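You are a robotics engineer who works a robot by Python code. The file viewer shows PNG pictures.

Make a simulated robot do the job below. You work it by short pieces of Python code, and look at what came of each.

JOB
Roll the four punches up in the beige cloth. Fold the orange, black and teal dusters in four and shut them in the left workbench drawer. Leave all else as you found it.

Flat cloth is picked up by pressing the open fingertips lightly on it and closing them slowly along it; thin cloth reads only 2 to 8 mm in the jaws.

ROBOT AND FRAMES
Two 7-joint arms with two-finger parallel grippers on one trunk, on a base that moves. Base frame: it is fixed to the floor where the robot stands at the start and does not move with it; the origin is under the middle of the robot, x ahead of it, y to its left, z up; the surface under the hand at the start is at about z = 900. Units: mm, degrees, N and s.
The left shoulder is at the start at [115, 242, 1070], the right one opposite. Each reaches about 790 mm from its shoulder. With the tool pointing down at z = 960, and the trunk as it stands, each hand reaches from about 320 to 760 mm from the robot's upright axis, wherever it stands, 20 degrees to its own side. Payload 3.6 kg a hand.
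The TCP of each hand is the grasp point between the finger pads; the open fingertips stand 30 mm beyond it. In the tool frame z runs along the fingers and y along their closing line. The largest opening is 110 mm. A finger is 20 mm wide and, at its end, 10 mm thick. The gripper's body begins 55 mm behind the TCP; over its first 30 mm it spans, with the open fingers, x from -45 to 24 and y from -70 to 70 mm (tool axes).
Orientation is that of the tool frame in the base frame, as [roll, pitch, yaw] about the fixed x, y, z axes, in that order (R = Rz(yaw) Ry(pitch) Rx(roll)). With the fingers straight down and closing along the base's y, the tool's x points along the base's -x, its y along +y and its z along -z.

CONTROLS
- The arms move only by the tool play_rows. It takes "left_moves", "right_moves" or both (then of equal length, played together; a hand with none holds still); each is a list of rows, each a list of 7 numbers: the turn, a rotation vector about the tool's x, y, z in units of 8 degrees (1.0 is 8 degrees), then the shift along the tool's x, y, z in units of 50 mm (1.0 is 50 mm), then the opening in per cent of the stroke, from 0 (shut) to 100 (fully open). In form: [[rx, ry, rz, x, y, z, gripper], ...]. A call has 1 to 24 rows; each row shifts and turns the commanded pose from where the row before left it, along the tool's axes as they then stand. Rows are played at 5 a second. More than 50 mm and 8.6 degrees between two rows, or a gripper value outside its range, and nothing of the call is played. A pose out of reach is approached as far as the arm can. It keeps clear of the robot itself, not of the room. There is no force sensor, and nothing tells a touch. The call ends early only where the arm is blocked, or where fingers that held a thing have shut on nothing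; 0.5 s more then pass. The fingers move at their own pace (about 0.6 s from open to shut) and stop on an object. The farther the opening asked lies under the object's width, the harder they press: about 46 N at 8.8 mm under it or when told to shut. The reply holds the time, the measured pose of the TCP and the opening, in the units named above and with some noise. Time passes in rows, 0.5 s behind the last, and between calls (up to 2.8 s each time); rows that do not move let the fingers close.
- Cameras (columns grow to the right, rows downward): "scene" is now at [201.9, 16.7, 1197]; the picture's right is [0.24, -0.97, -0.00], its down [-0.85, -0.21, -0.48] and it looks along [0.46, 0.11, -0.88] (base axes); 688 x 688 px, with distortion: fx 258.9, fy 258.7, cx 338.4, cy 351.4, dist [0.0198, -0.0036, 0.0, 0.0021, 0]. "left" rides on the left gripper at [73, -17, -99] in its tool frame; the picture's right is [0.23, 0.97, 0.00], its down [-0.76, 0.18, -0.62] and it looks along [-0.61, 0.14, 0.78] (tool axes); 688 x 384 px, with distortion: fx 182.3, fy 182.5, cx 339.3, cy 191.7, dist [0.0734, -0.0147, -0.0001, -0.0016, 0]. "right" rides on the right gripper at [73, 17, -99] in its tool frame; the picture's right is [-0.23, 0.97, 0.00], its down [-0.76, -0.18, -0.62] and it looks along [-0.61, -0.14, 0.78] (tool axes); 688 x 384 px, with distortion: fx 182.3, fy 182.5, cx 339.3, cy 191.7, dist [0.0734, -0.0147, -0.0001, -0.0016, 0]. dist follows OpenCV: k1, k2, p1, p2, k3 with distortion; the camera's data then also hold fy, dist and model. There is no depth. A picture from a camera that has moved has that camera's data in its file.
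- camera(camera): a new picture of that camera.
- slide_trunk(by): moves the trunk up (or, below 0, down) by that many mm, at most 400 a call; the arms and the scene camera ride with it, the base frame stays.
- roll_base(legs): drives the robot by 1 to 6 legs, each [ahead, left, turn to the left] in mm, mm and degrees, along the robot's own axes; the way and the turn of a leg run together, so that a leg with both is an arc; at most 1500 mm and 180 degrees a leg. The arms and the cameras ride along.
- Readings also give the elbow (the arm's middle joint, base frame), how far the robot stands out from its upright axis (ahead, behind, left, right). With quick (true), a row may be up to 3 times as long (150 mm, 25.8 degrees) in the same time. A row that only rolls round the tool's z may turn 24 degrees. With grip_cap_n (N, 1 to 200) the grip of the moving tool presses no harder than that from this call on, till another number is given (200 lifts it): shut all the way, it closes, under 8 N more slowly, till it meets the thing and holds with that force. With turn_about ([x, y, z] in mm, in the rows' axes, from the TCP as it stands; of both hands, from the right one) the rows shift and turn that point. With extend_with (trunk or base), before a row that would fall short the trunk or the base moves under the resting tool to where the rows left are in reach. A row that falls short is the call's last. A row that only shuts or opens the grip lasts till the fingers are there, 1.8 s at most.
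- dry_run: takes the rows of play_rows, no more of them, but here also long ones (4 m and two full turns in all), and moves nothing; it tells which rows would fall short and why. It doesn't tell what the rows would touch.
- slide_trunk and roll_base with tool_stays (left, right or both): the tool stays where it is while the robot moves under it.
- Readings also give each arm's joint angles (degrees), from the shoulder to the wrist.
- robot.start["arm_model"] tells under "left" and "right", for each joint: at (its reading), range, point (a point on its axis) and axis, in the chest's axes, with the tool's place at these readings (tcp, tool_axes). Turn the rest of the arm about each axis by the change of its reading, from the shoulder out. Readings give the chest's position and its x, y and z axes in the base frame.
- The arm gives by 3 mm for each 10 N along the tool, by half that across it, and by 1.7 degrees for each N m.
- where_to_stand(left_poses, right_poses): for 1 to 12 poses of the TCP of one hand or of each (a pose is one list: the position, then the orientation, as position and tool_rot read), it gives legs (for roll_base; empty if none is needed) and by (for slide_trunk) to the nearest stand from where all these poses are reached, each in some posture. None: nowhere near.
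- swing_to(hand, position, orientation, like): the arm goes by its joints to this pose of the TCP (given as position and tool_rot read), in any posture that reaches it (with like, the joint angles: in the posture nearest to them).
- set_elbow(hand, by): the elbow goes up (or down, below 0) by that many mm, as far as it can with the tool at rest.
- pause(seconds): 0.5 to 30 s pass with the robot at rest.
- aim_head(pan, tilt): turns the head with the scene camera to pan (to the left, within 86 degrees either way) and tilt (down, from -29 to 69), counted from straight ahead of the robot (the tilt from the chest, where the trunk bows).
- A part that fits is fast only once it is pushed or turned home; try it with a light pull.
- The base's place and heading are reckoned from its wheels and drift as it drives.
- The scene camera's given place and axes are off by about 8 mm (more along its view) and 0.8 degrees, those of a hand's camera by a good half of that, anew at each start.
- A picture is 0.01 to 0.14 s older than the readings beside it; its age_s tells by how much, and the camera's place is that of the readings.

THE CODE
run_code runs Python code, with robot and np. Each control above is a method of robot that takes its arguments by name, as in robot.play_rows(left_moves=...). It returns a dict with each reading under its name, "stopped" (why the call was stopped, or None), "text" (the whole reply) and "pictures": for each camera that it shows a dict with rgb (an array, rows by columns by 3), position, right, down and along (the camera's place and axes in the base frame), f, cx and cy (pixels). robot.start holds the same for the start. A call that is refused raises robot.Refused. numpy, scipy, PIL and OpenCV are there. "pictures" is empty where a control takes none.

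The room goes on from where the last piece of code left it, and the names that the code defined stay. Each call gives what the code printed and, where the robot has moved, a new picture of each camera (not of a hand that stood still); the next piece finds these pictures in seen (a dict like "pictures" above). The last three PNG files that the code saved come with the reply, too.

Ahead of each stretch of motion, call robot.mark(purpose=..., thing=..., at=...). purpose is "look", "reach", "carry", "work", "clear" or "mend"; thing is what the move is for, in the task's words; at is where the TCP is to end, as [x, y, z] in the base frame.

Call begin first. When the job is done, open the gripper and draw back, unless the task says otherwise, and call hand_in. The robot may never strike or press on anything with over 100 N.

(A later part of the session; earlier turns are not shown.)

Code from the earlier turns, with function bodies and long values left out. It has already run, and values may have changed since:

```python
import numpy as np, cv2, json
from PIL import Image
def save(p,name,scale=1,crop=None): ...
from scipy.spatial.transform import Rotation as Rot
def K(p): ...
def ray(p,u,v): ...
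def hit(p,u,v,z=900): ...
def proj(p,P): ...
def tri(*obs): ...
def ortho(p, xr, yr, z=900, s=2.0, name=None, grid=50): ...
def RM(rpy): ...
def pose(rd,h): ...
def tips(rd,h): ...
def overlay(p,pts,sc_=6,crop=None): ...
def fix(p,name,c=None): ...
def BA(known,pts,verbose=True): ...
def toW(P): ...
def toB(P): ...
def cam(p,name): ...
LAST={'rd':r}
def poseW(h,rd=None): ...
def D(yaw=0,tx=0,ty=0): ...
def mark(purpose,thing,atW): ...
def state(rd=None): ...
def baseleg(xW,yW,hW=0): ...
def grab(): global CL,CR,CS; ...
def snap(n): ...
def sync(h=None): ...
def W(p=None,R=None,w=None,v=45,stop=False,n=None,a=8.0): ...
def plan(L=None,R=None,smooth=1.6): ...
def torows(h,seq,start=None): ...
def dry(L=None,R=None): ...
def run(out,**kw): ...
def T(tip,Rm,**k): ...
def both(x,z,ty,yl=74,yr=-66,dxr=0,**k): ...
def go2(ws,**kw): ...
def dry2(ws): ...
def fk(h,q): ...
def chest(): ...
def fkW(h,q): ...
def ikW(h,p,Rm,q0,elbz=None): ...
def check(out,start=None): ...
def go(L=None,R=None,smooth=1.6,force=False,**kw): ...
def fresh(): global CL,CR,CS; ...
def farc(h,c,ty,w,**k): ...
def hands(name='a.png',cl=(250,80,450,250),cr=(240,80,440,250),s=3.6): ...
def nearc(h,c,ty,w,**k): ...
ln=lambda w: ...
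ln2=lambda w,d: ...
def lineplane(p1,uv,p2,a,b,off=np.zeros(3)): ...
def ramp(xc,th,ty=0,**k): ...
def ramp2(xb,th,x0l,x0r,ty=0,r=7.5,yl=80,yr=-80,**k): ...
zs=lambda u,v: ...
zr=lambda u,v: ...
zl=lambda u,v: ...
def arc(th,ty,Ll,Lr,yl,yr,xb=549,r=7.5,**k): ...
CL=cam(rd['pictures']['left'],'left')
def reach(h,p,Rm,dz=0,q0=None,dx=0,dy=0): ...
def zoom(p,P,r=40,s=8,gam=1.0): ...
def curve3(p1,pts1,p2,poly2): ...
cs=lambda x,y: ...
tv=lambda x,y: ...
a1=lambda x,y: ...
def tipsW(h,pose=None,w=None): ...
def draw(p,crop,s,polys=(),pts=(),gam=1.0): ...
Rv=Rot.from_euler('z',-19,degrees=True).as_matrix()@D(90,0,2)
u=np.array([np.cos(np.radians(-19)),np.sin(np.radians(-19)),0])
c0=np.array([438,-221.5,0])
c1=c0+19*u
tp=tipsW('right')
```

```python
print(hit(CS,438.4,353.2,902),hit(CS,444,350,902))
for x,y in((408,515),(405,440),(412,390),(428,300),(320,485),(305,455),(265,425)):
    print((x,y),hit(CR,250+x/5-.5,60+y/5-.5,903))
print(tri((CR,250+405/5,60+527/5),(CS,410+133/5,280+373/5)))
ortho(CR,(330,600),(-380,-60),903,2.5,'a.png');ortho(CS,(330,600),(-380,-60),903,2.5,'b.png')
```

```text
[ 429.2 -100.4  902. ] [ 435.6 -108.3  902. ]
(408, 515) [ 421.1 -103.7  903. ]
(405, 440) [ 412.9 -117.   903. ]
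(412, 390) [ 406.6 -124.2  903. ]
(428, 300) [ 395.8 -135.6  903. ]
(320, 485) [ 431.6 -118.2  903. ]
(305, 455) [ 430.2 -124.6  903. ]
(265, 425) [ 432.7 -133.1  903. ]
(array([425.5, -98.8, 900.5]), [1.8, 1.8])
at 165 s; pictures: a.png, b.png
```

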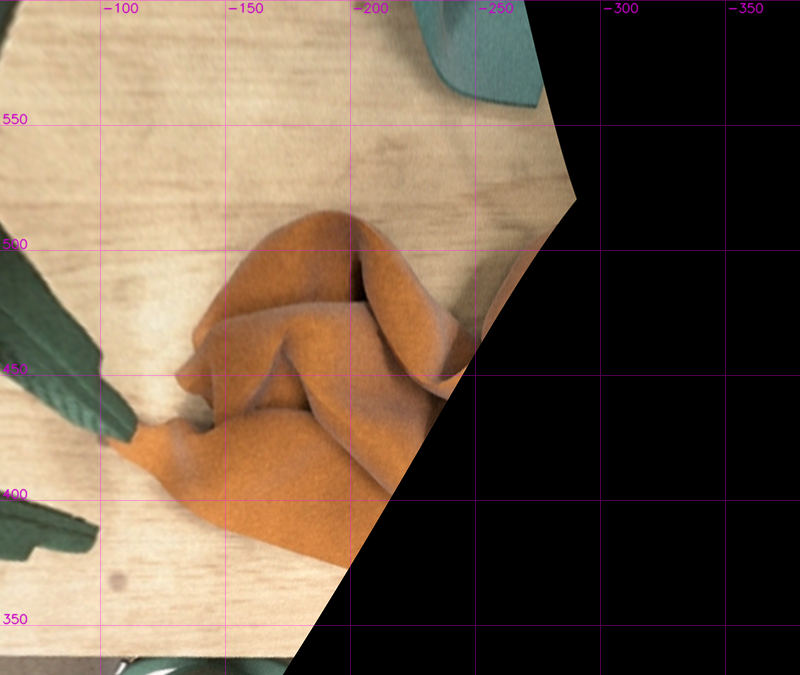

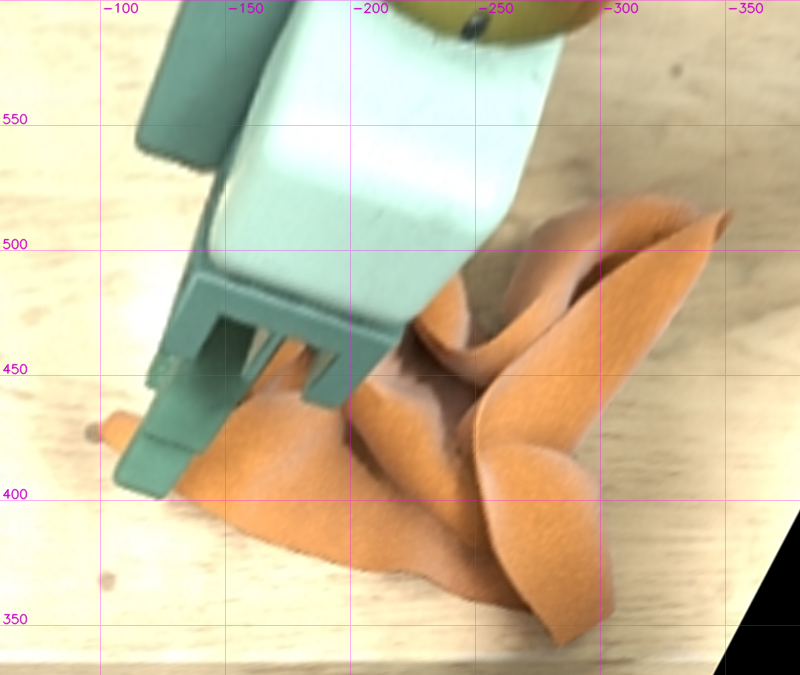

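```python
Rv=Rot.from_euler('z',-17,degrees=True).as_matrix()@D(90)
mark('reach','corner of the orange duster',[421,-118,930])
go(R=[T([421,-118,920],Rv,w=32,v=25),T([421,-118,900],Rv,v=15,stop=True)]+[W(w=w,n=1) for w in(24,17,11,6,0)]+[W(n=2)])
fresh()
tp=tipsW('right')
Image.fromarray(np.hstack([draw(CR,(280,90,400,210),6,tp),draw(CS,(400,300,520,420),6,tp)])).save('a.png')
```

```text
right [ 420.6 -118.2  931.1] err [-0.4 -0.2  1.1] rot 0.1 w 2.5 rows 10 q [114, 36, -90, 124, -116, 110, 159]
at 168 s; pictures: scene, right, a.png
```

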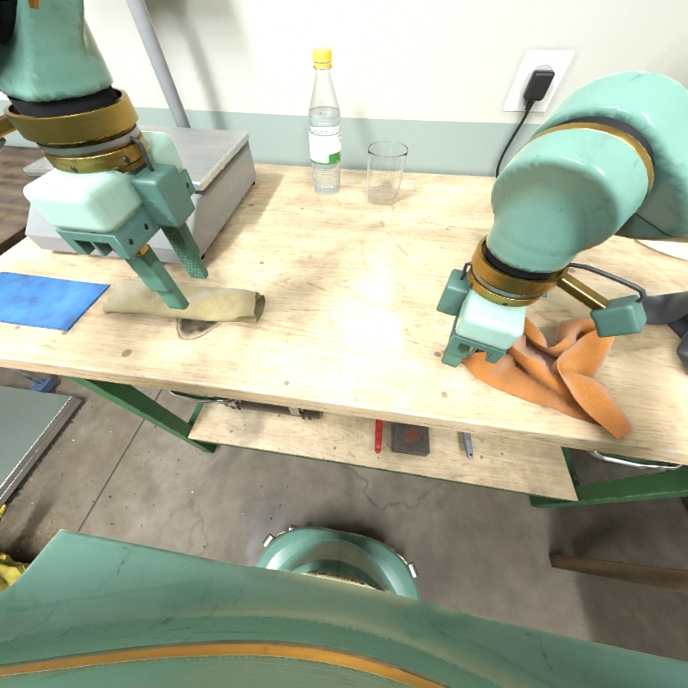

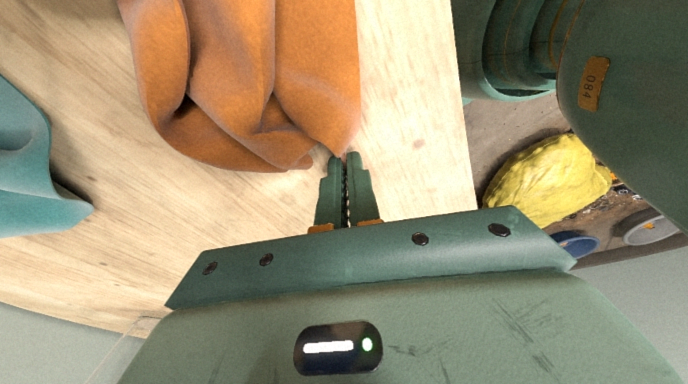

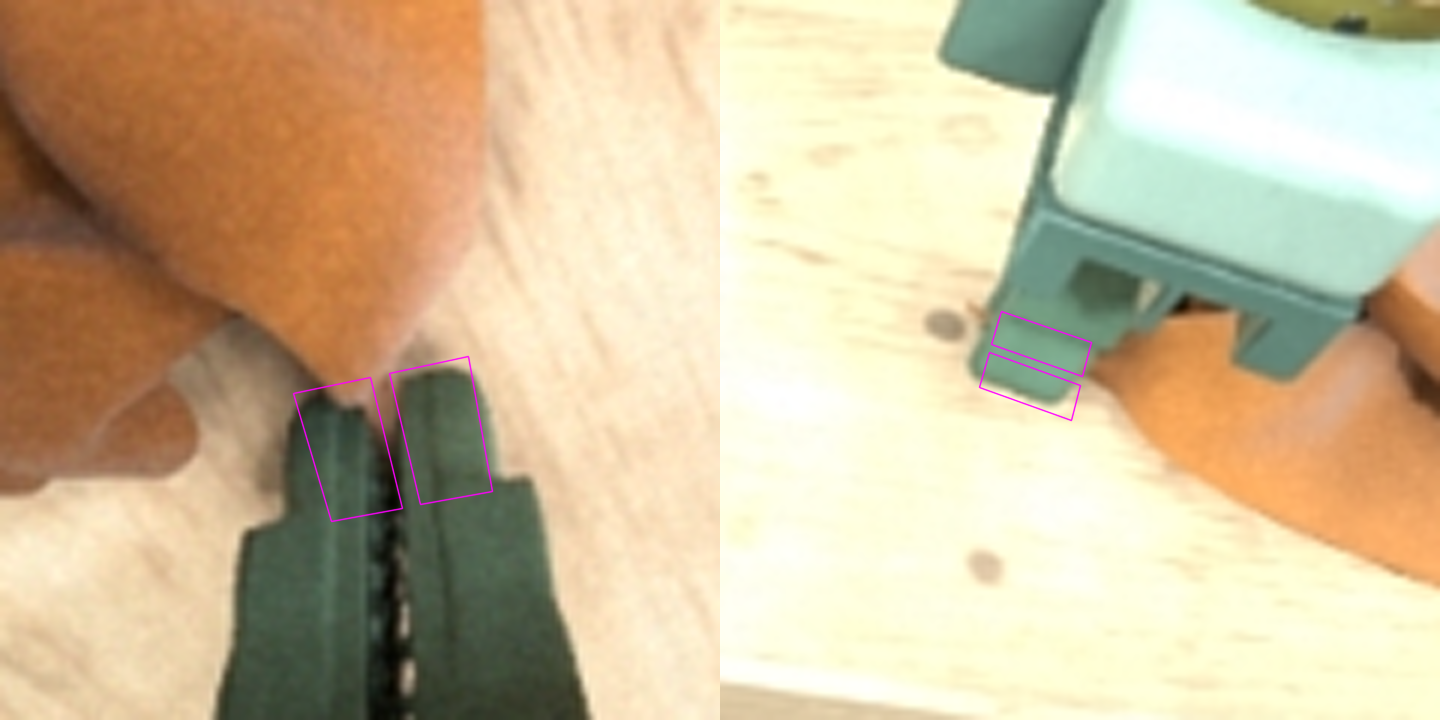

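```python
mark('work','orange duster: hang it from its corner',[480,-90,1385])
go(R=[T([430,-116,960],D(80)),T([470,-100,1130],D(200),a=22),T([480,-90,1205],D(270),a=22)],quick=True)
r=robot.slide_trunk(by=150); LAST['rd']=r; sync(); state(); print(r['chest axes'],r['trunk travel left (down, up)'])
fresh(); save(CS,'s.png',1.5); save(CL,'l.png',1.5)
```

```text
right [ 480.4  -90.1 1235.7] err [ 0.4 -0.1  0.7] rot 0.1 w 2.5 rows 10 q [158, 14, -106, 68, -95, 139, -89]
left [ 419.7  214.6 1163.6] yaw,tx,ty [-89.9   0.1   0.4] w 40.5 q [122, 50, -97, 114, 150, -118, 14] elb [ 269.  458. 1317.]
right [ 480.9  -89.9 1383.7] yaw,tx,ty [-90.    0.3  -0.3] w 2.5 q [148, 6, -116, 52, -92, 139, -102] elb [ 267. -253. 1460.]
t 173.2 stopped None base [-38.1, -136.2, -6.3] chest [  46.   -1. 1225.]
[[0.9874, -0.1066, -0.1166], [0.1073, 0.9942, -0.0002], [0.116, -0.0124, 0.9932]] [-339.0, 424.0]
at 174 s; pictures: scene, right, left, s.png, l.png
```

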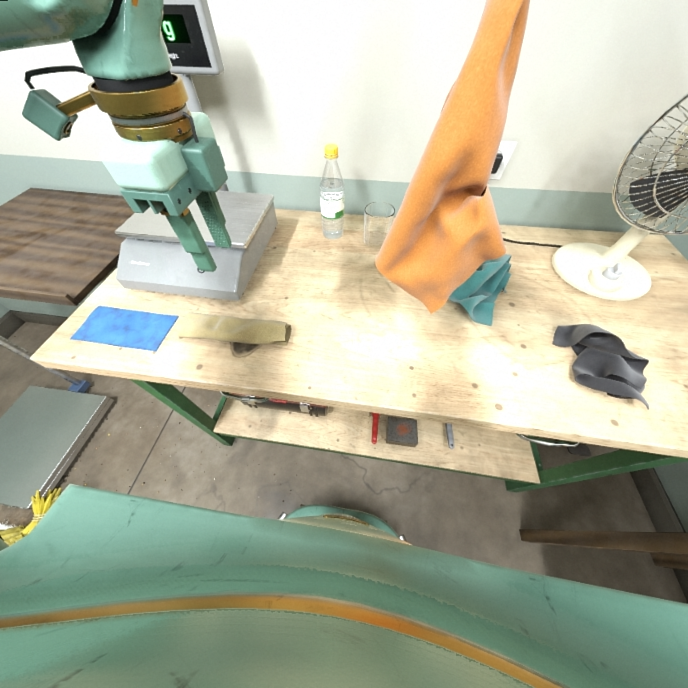

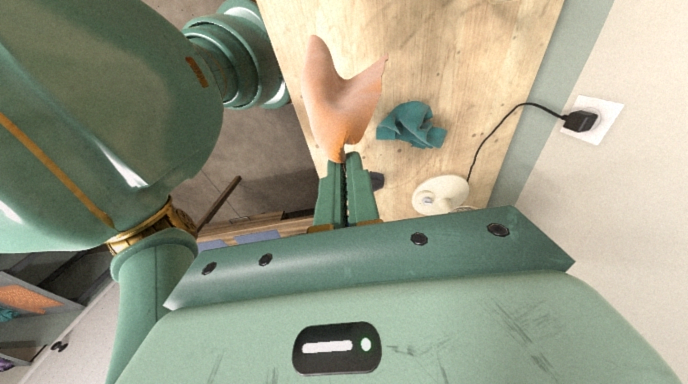

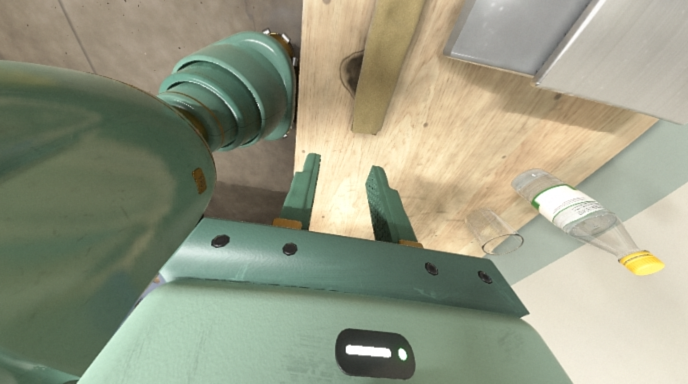

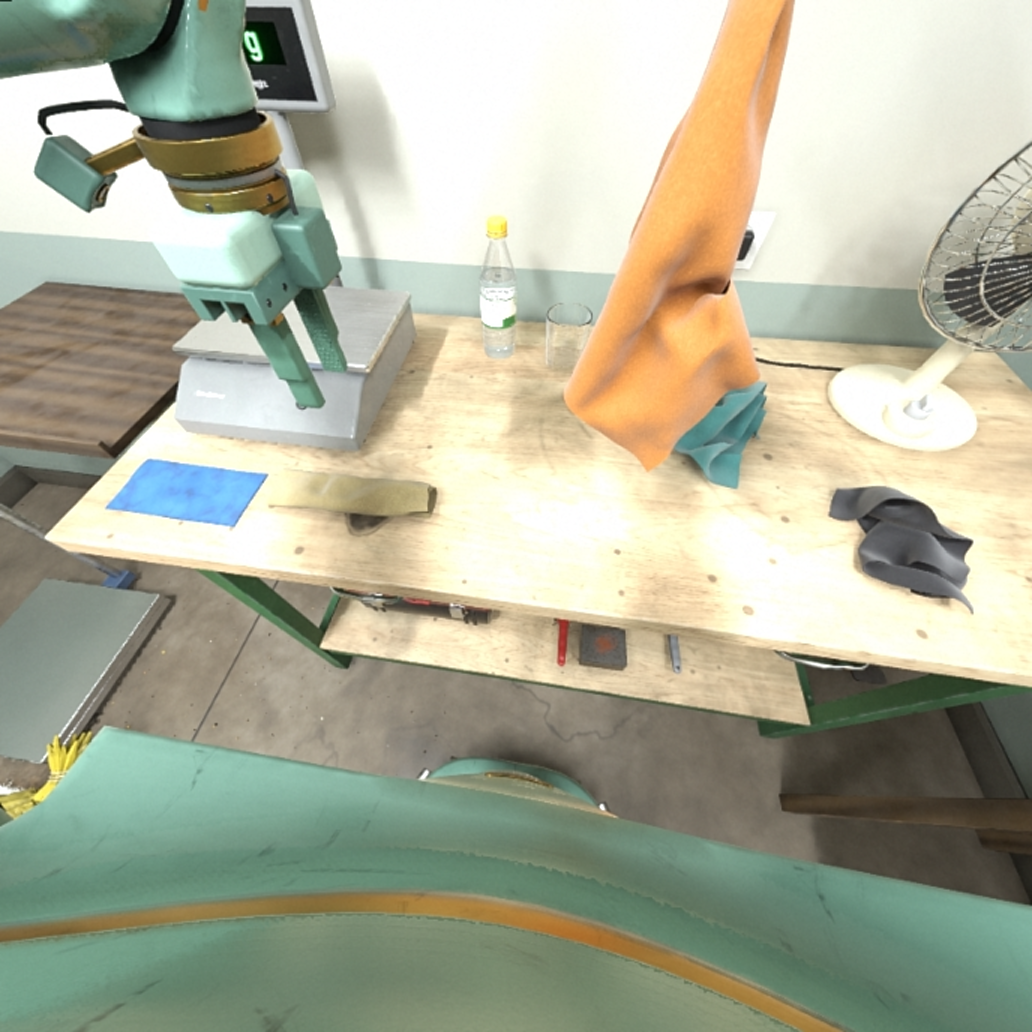

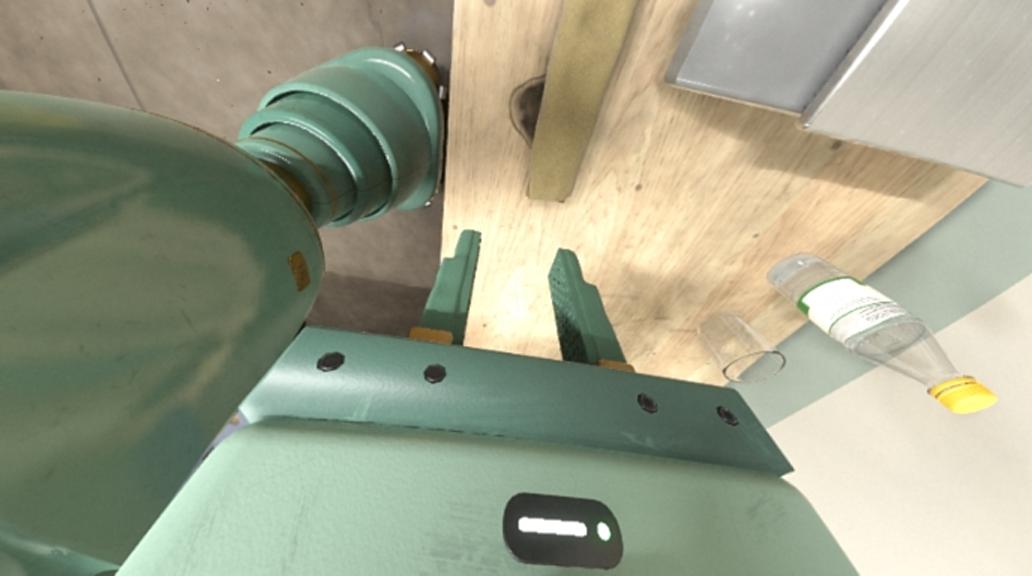

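```python
save(CS,'a.png',3.5,(350,0,560,330)); save(CR,'b.png',6,(280,20,410,180))
print(CS['position'],CR['position'])
H1=(CS,CL,CR)
```

```text
[ 146.4    5.4 1351.9] [ 490.6  -17.7 1481.1]
at 174 s; pictures: a.png, b.png
```

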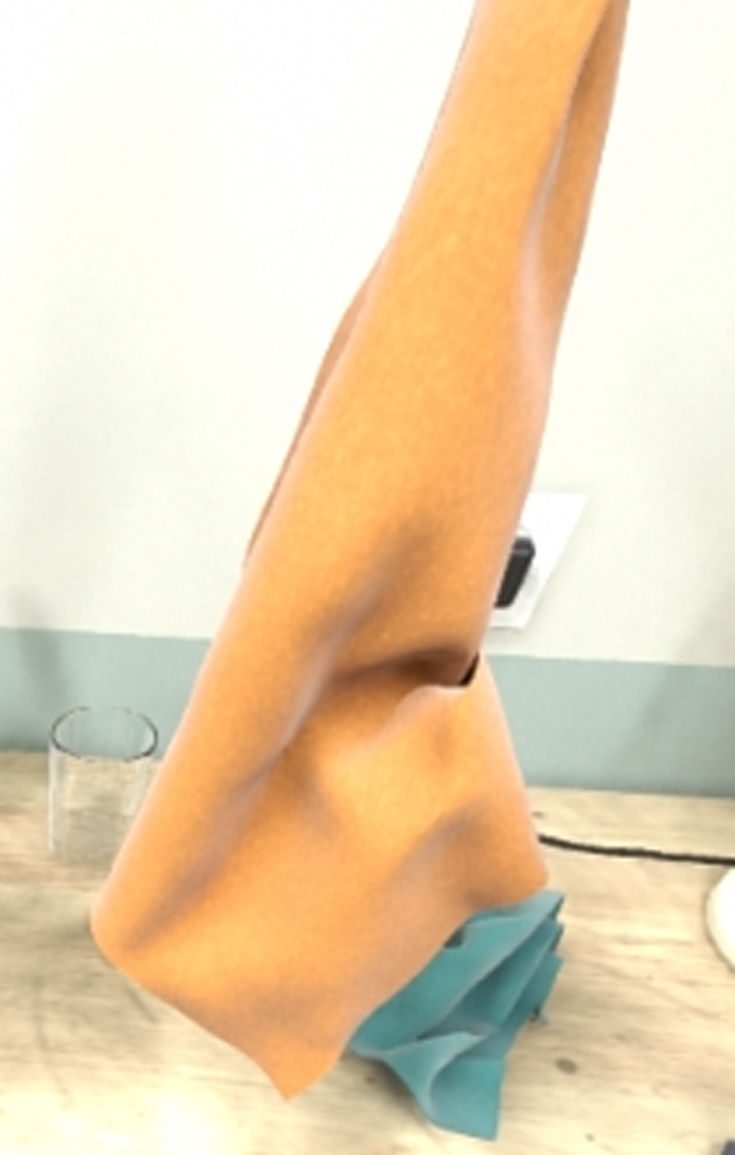

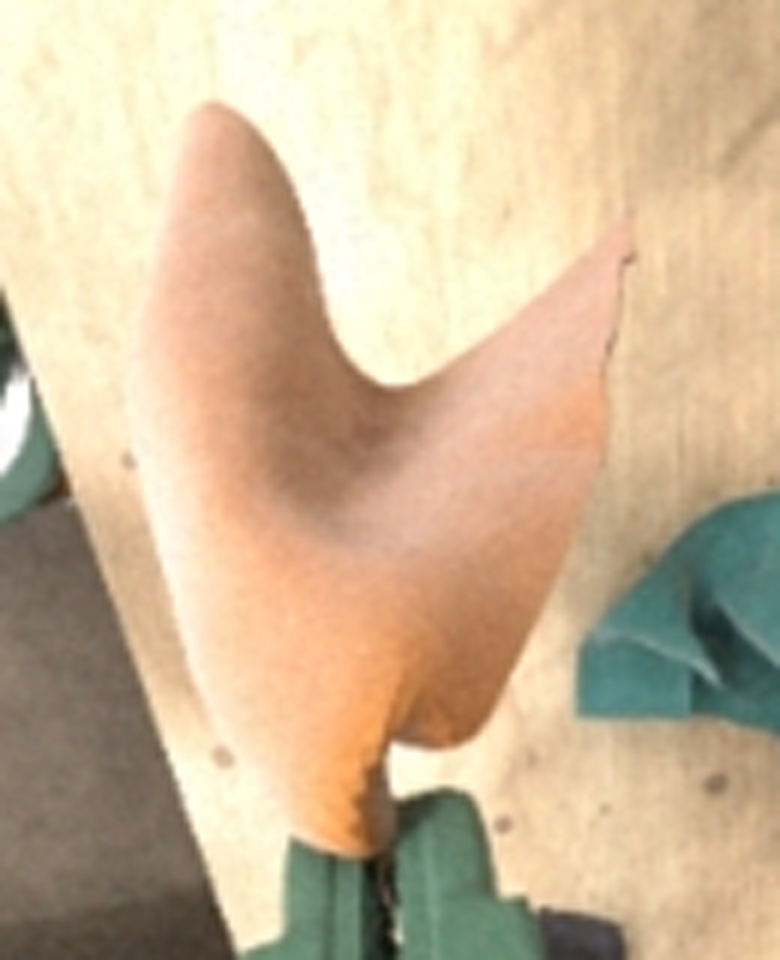

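```python
g=poseW('right')[0]-[0,0,28]
for z in (1120,1100,1080,1060,1040):
    P=hit(CR,385.3,55,z); print(z,P,np.linalg.norm(P-g).round(),proj(CS,np.array([P])))
for z in (1060,1040,1020,1000):
    P=hit(CR,280+212/6,20+100/6,z); print('pleat',z,P,np.linalg.norm(P-g).round(),proj(CS,np.array([P])))
for x in (440,460,480,500):
    o,d=ray(CS,433,314); P=o+d*(x-o[0])/d[0]; print('low',P,np.linalg.norm(P-g).round())
print(curve3(CR,[(280+603/6,20+460/6),(280+608/6,20+370/6),(280+622/6,20+270/6)],CS,[(350+380/3.5,260/3.5),(350+330/3.5,345/3.5),(350+290/3.5,450/3.5),(350+248/3.5,560/3.5),(350+200/3.5,700/3.5)]))
```

```text
1120 [ 557.3  -49.  1120. ] 251.0 [[410.7 224.6]]
1100 [ 561.   -50.8 1100. ] 271.0 [[408.9 235.2]]
1080 [ 564.6  -52.5 1080. ] 291.0 [[407.3 244.8]]
1060 [ 568.3  -54.2 1060. ] 310.0 [[405.8 253.6]]
1040 [ 572.  -56. 1040.] 330.0 [[404.4 261.8]]
pleat 1060 [ 452.7   -2.7 1060. ] 310.0 [[372.2 295.9]]
pleat 1040 [ 450.9   -1.9 1040. ] 329.0 [[370.4 305.6]]
pleat 1020 [ 449.1   -1.2 1020. ] 349.0 [[368.7 314.6]]
pleat 1000 [ 447.3   -0.5 1000. ] 368.0 [[367.1 322.9]]
low [ 440.   -99.7 1047. ] 312.0
low [ 460.  -106.9 1026.2] 331.0
low [ 480.  -114.  1005.4] 351.0
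low [ 500.  -121.2  984.6] 373.0
[[ 520.   -63.8 1288.7   10.1]
 [ 522.3  -52.9 1284.7    0.2]
 [ 531.   -45.2 1251.2    0.1]]
at 174 s; pictures: none, as the robot has not moved
```

```python
Rz=lambda a:Rot.from_euler('z',a,degrees=True).as_matrix()
RL=Rz(-8)@D(-90,-80)
mark('reach','second corner of the orange duster',[503,25,1125])
go(L=[T([508,70,1125],RL,w=45,a=12)],R=[W(R=D(318),a=8)],quick=True)
fresh(); save(CS,'a.png',3,(280,0,560,330)); save(CR,'b.png',5,(270,20,430,180)); save(CL,'c.png',2)
```

```text
left [ 511.6   99.9 1132.9] err [-0.5  0.7  2.7] rot 0.6 w 43.5 rows 7 q [67, 42, -54, 87, 162, -78, -50]
right [ 480.   -89.6 1385. ] err [-0.9  0.3  1.3] rot 0.5 w 2.5 rows 7 q [148, 5, -118, 50, -92, 141, -152]
at 178 s; pictures: scene, right, left, a.png, b.png, c.png
```

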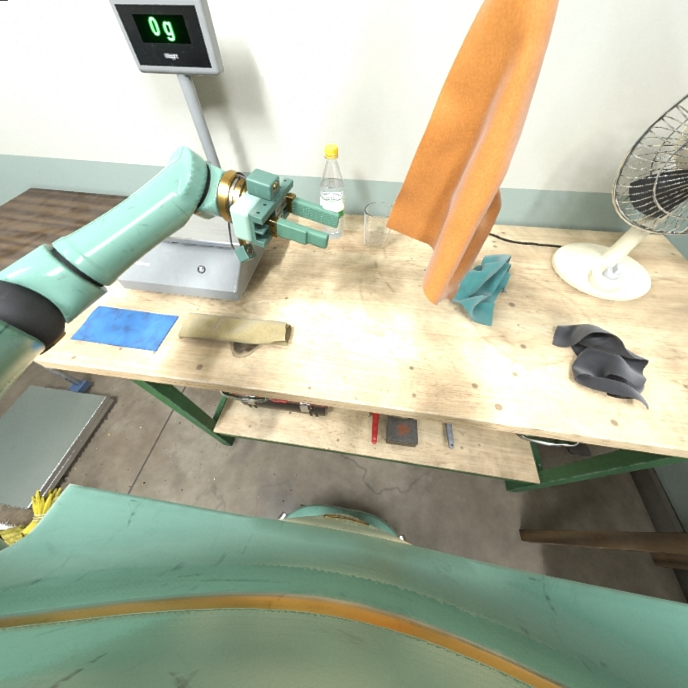

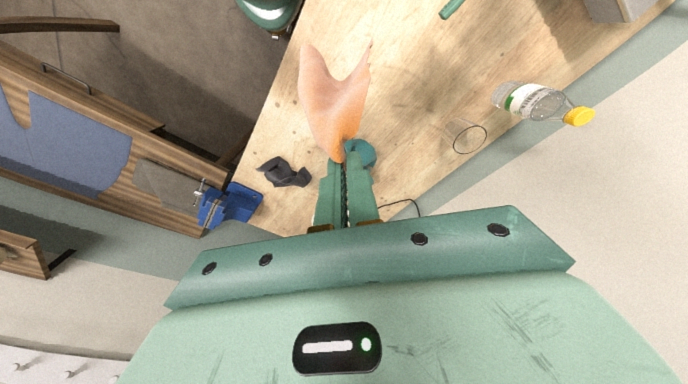

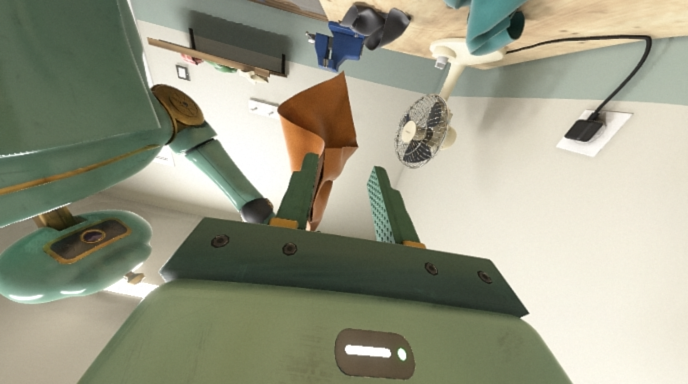

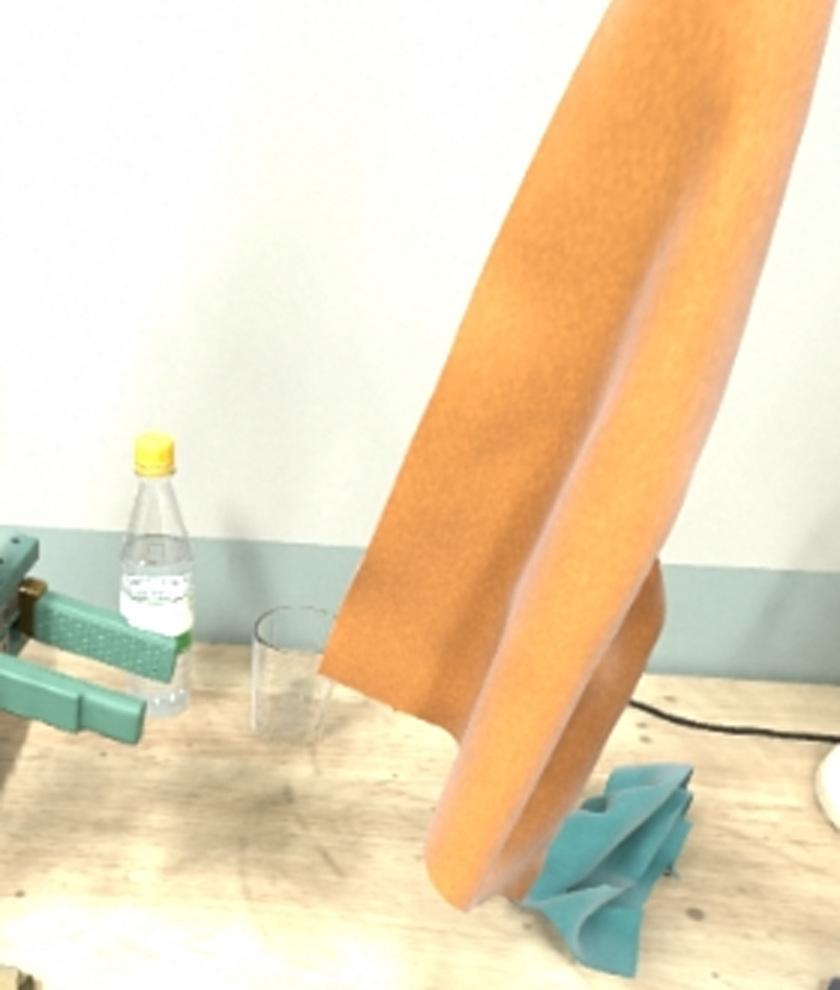

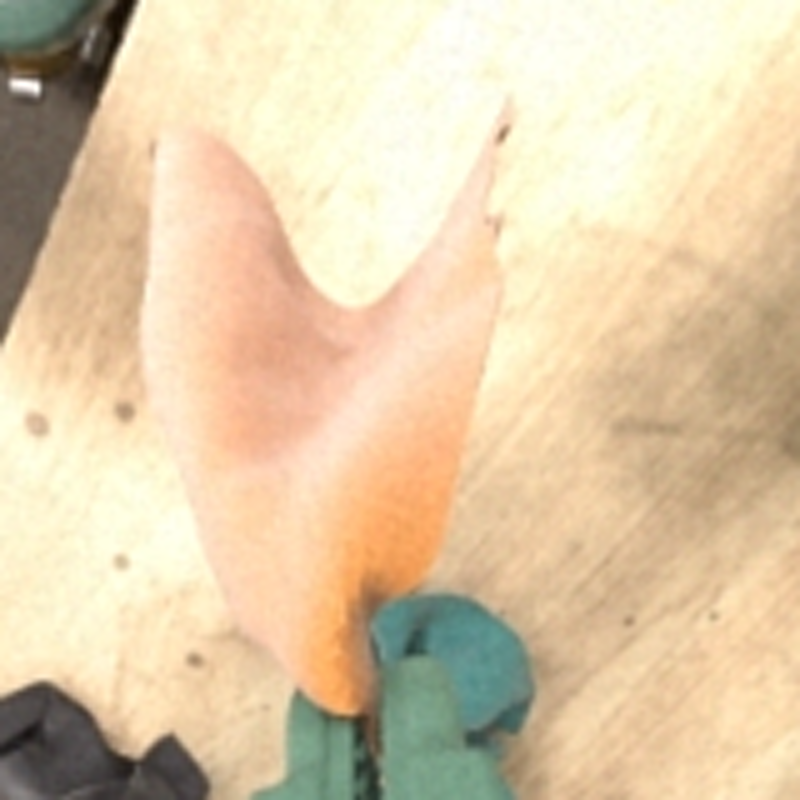

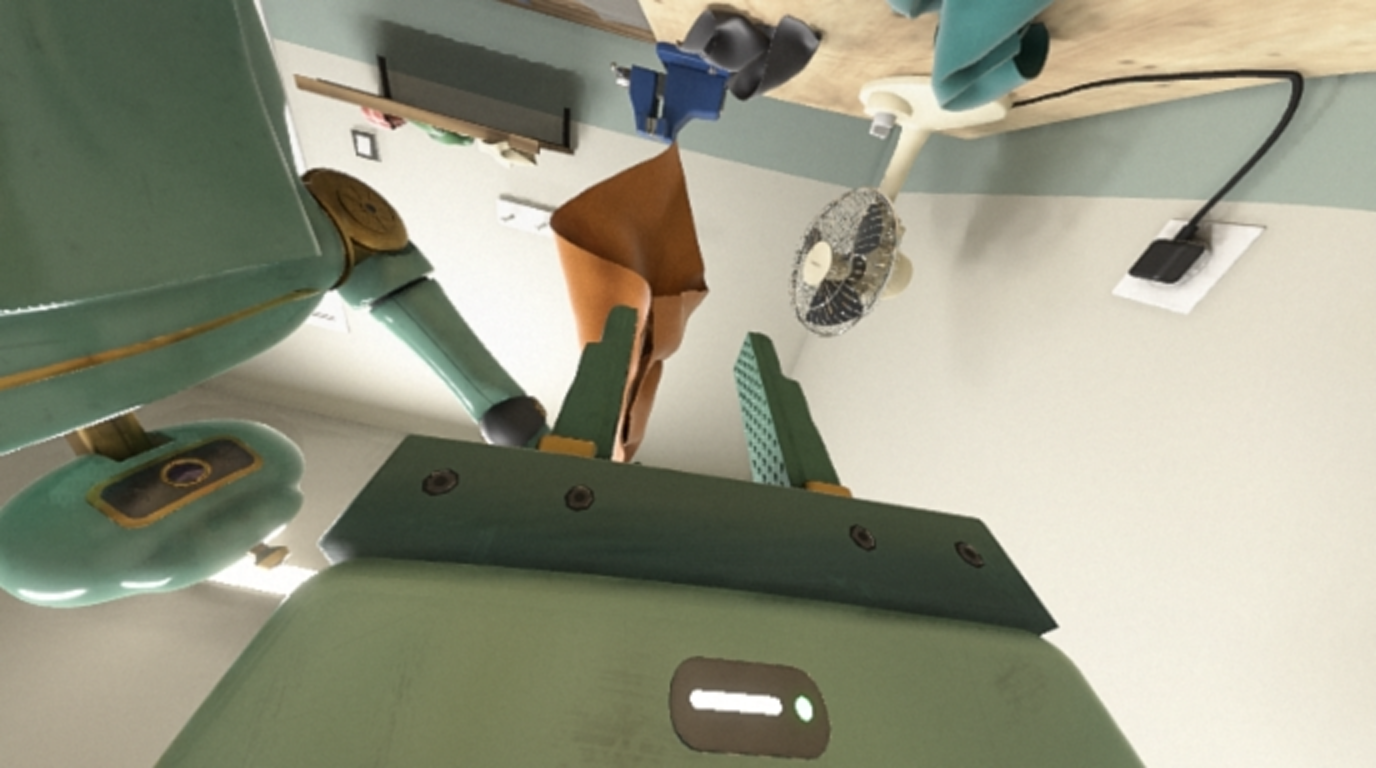

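```python
print(tri((CS,386.7,224),(CR,372,38.4)))
fresh()
tp=tipsW('left')
P=tri((CS,386.7,224),(CR,372,38.4))[0]
Image.fromarray(np.hstack([draw(CS,(300,170,450,290),5,tp,[P]),draw(CL,(270,90,390,210),5,tp,[P]),draw(CR,(320,10,400,130),5,[],[P])])).save('a.png')
state()
```

```text
(array([ 464.6,   -8.5, 1171.2]), [1.1, 1.1])
left [ 511.6   99.9 1132.9] yaw,tx,ty [-129.7  -77.3   38.4] w 43.5 q [67, 42, -54, 87, 162, -78, -50] elb [ 291.  430. 1115.]
right [ 480.   -89.6 1385. ] yaw,tx,ty [-42.1  -0.4   0.3] w 2.5 q [148, 5, -118, 50, -92, 141, -152] elb [ 267. -246. 1461.]
t 177.1 stopped None base [-38.2, -136.2, -6.3] chest [  45.   -1. 1225.]
at 179 s; pictures: a.png
```

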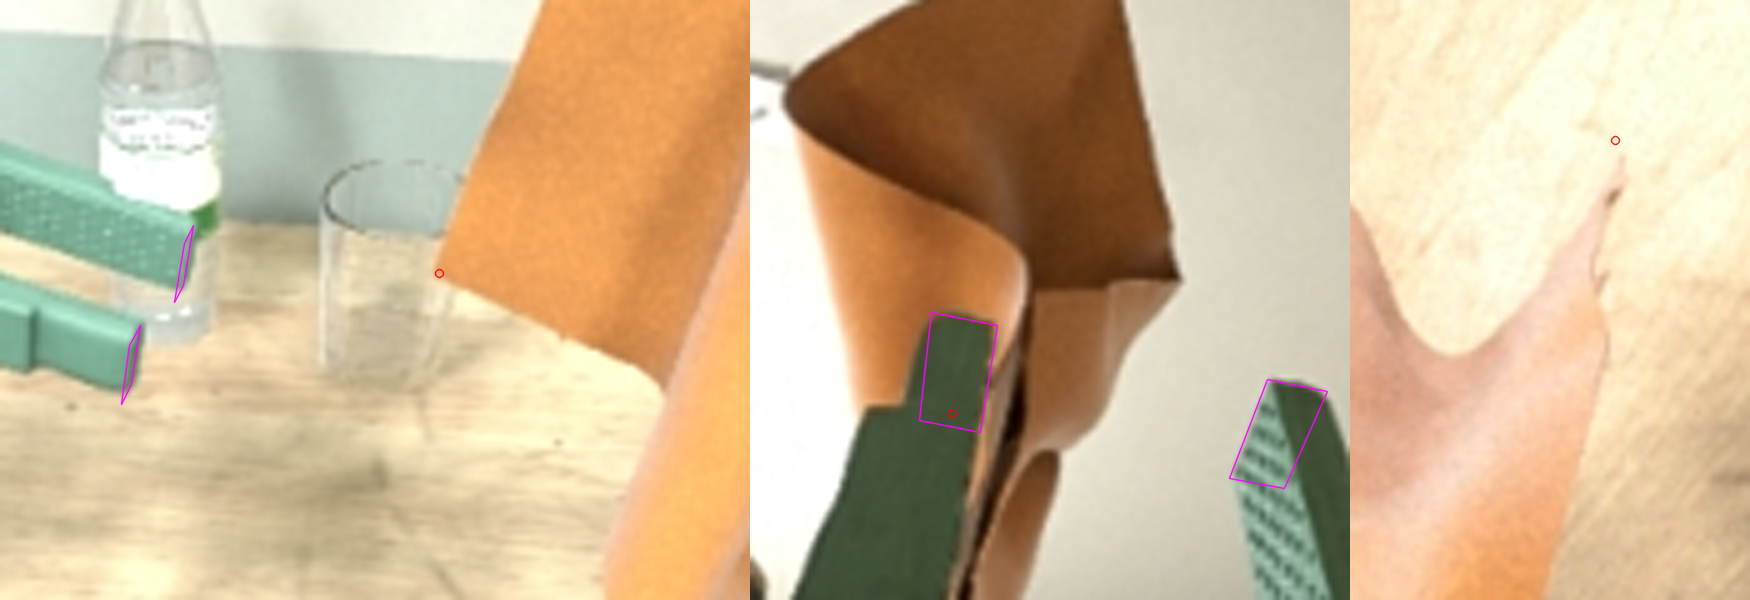

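```python
c=lambda x,y:(320+(x-1350)/5-.5,10+y/5-.5); s=lambda x,y:(300+x/5-.5,170+y/5-.5); l=lambda x,y:(270+(x-750)/5-.5,90+y/5-.5)
print(tri((CS,*s(434,273)),(CR,*c(1624,155))))
print(curve3(CS,[s(500,308),s(565,338),s(645,368)],CR,[c(1622,160),c(1585,215),c(1555,265),c(1520,310),c(1490,343),c(1455,354)]))
print(curve3(CS,[s(500,308),s(565,338),s(645,368)],CL,[l(980,400),l(1005,340),l(1025,290),l(1022,255),l(990,225)]))
print(curve3(CS,[s(465,190),s(495,115),s(540,5)],CR,[c(1624,160),c(1612,200),c(1597,260),c(1605,330),c(1590,400)]))
for d in (200,250,300,350):
    o,dd=ray(CL,337,72); print(o+dd/np.linalg.norm(dd)*d, end=' '); o,dd=ray(CL,353.5,145.5); print(o+dd/np.linalg.norm(dd)*d)
```

```text
(array([ 468.3,   -8.1, 1168.9]), [0.8, 0.8])
[[ 468.8  -25.3 1160.8    0.2]
 [ 468.5  -43.3 1154.3    0.2]
 [ 463.7  -64.3 1150.8    0.1]]
[[ 471.   -25.5 1159.6    0.2]
 [ 471.1  -43.7 1152.7    0.1]
 [ 468.6  -65.4 1147.6    0.1]]
[[ 466.7  -11.3 1190.5    0.1]
 [ 465.4  -15.  1207.8    0.2]
 [ 464.   -20.  1230.1    0.2]]
[ 481.3   12.9 1060. ] [ 511.2   15.9 1118.9]
[ 474.4  -36.5 1056.8] [ 511.8  -32.8 1130.4]
[ 467.5  -85.9 1053.5] [ 512.4  -81.4 1141.8]
[ 460.6 -135.3 1050.3] [ 513.  -130.1 1153.3]
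at 179 s; pictures: none, as the robot has not moved
```

```python
RL=D(-90,-80)
tip=np.array([469.5,-27,1172.])
mark('reach','second corner of the orange duster',tip-30*RL[:,2])
go(L=[T(tip-45*RL[:,2],RL,w=36),T(tip,RL,w=30,v=25,stop=True),W(w=0,n=1),W(n=1)])
fresh()
tp=tipsW('left')
Image.fromarray(np.hstack([draw(CS,(320,160,470,280),5,tp),draw(CL,(290,100,410,220),5,tp)])).save('a.png')
```

```text
left [ 468.8    2.8 1179.8] err [-0.7  0.2  2.6] rot 0.5 w 1.9 rows 6 q [67, 37, -53, 106, 132, -52, -30]
at 183 s; pictures: scene, left, a.png
```

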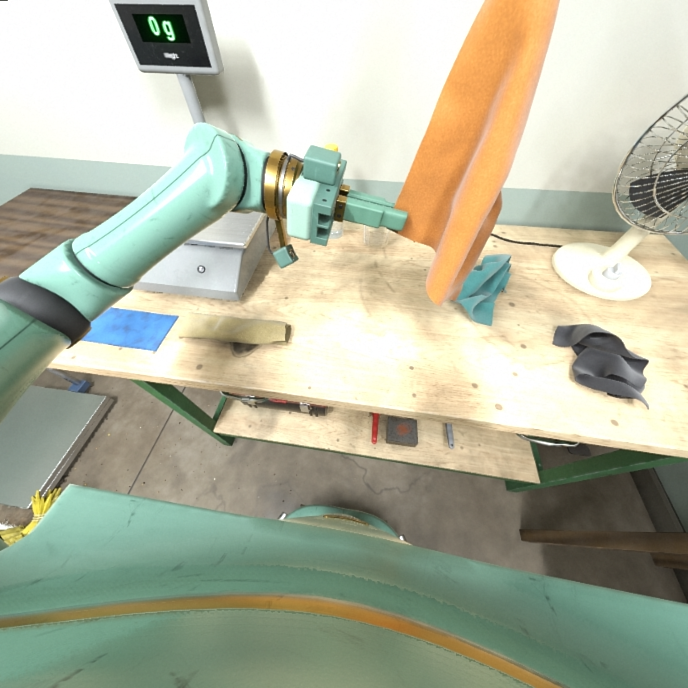

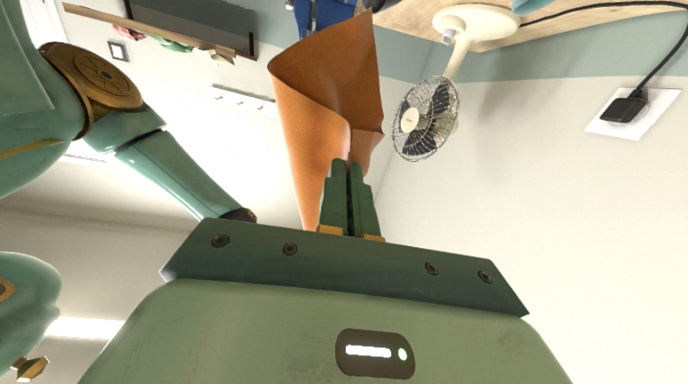

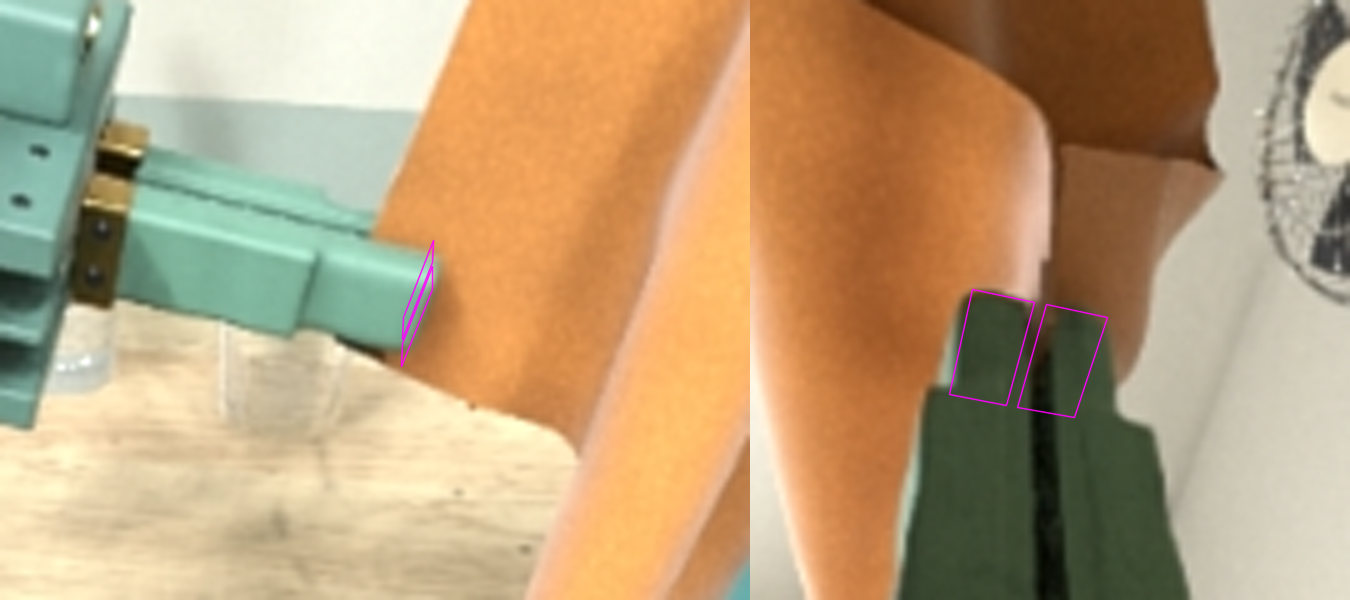

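```python
RL=D(-90,-12); RR=D(270)
mark('work','orange duster: spread it',[400,90,1190])
go(L=[T([400,88,1160],RL,a=8.3)],R=[T([396,-110,1168],RR)])
fresh(); save(CS,'a.png',3,(220,120,520,420)); save(CL,'b.png',2); save(CR,'c.png',2)
```

```text
left [ 399.    95.4 1191. ] err [-1.   1.2  1.7] rot 0.6 w 1.9 rows 9 q [117, 38, -84, 113, 148, -106, 22]
right [ 394.1 -111.  1199.5] err [-1.9 -1.   1.5] rot 0.5 w 2.5 rows 9 q [134, 31, -103, 109, -90, 105, -50]
at 186 s; pictures: scene, right, left, a.png, b.png, c.png
```

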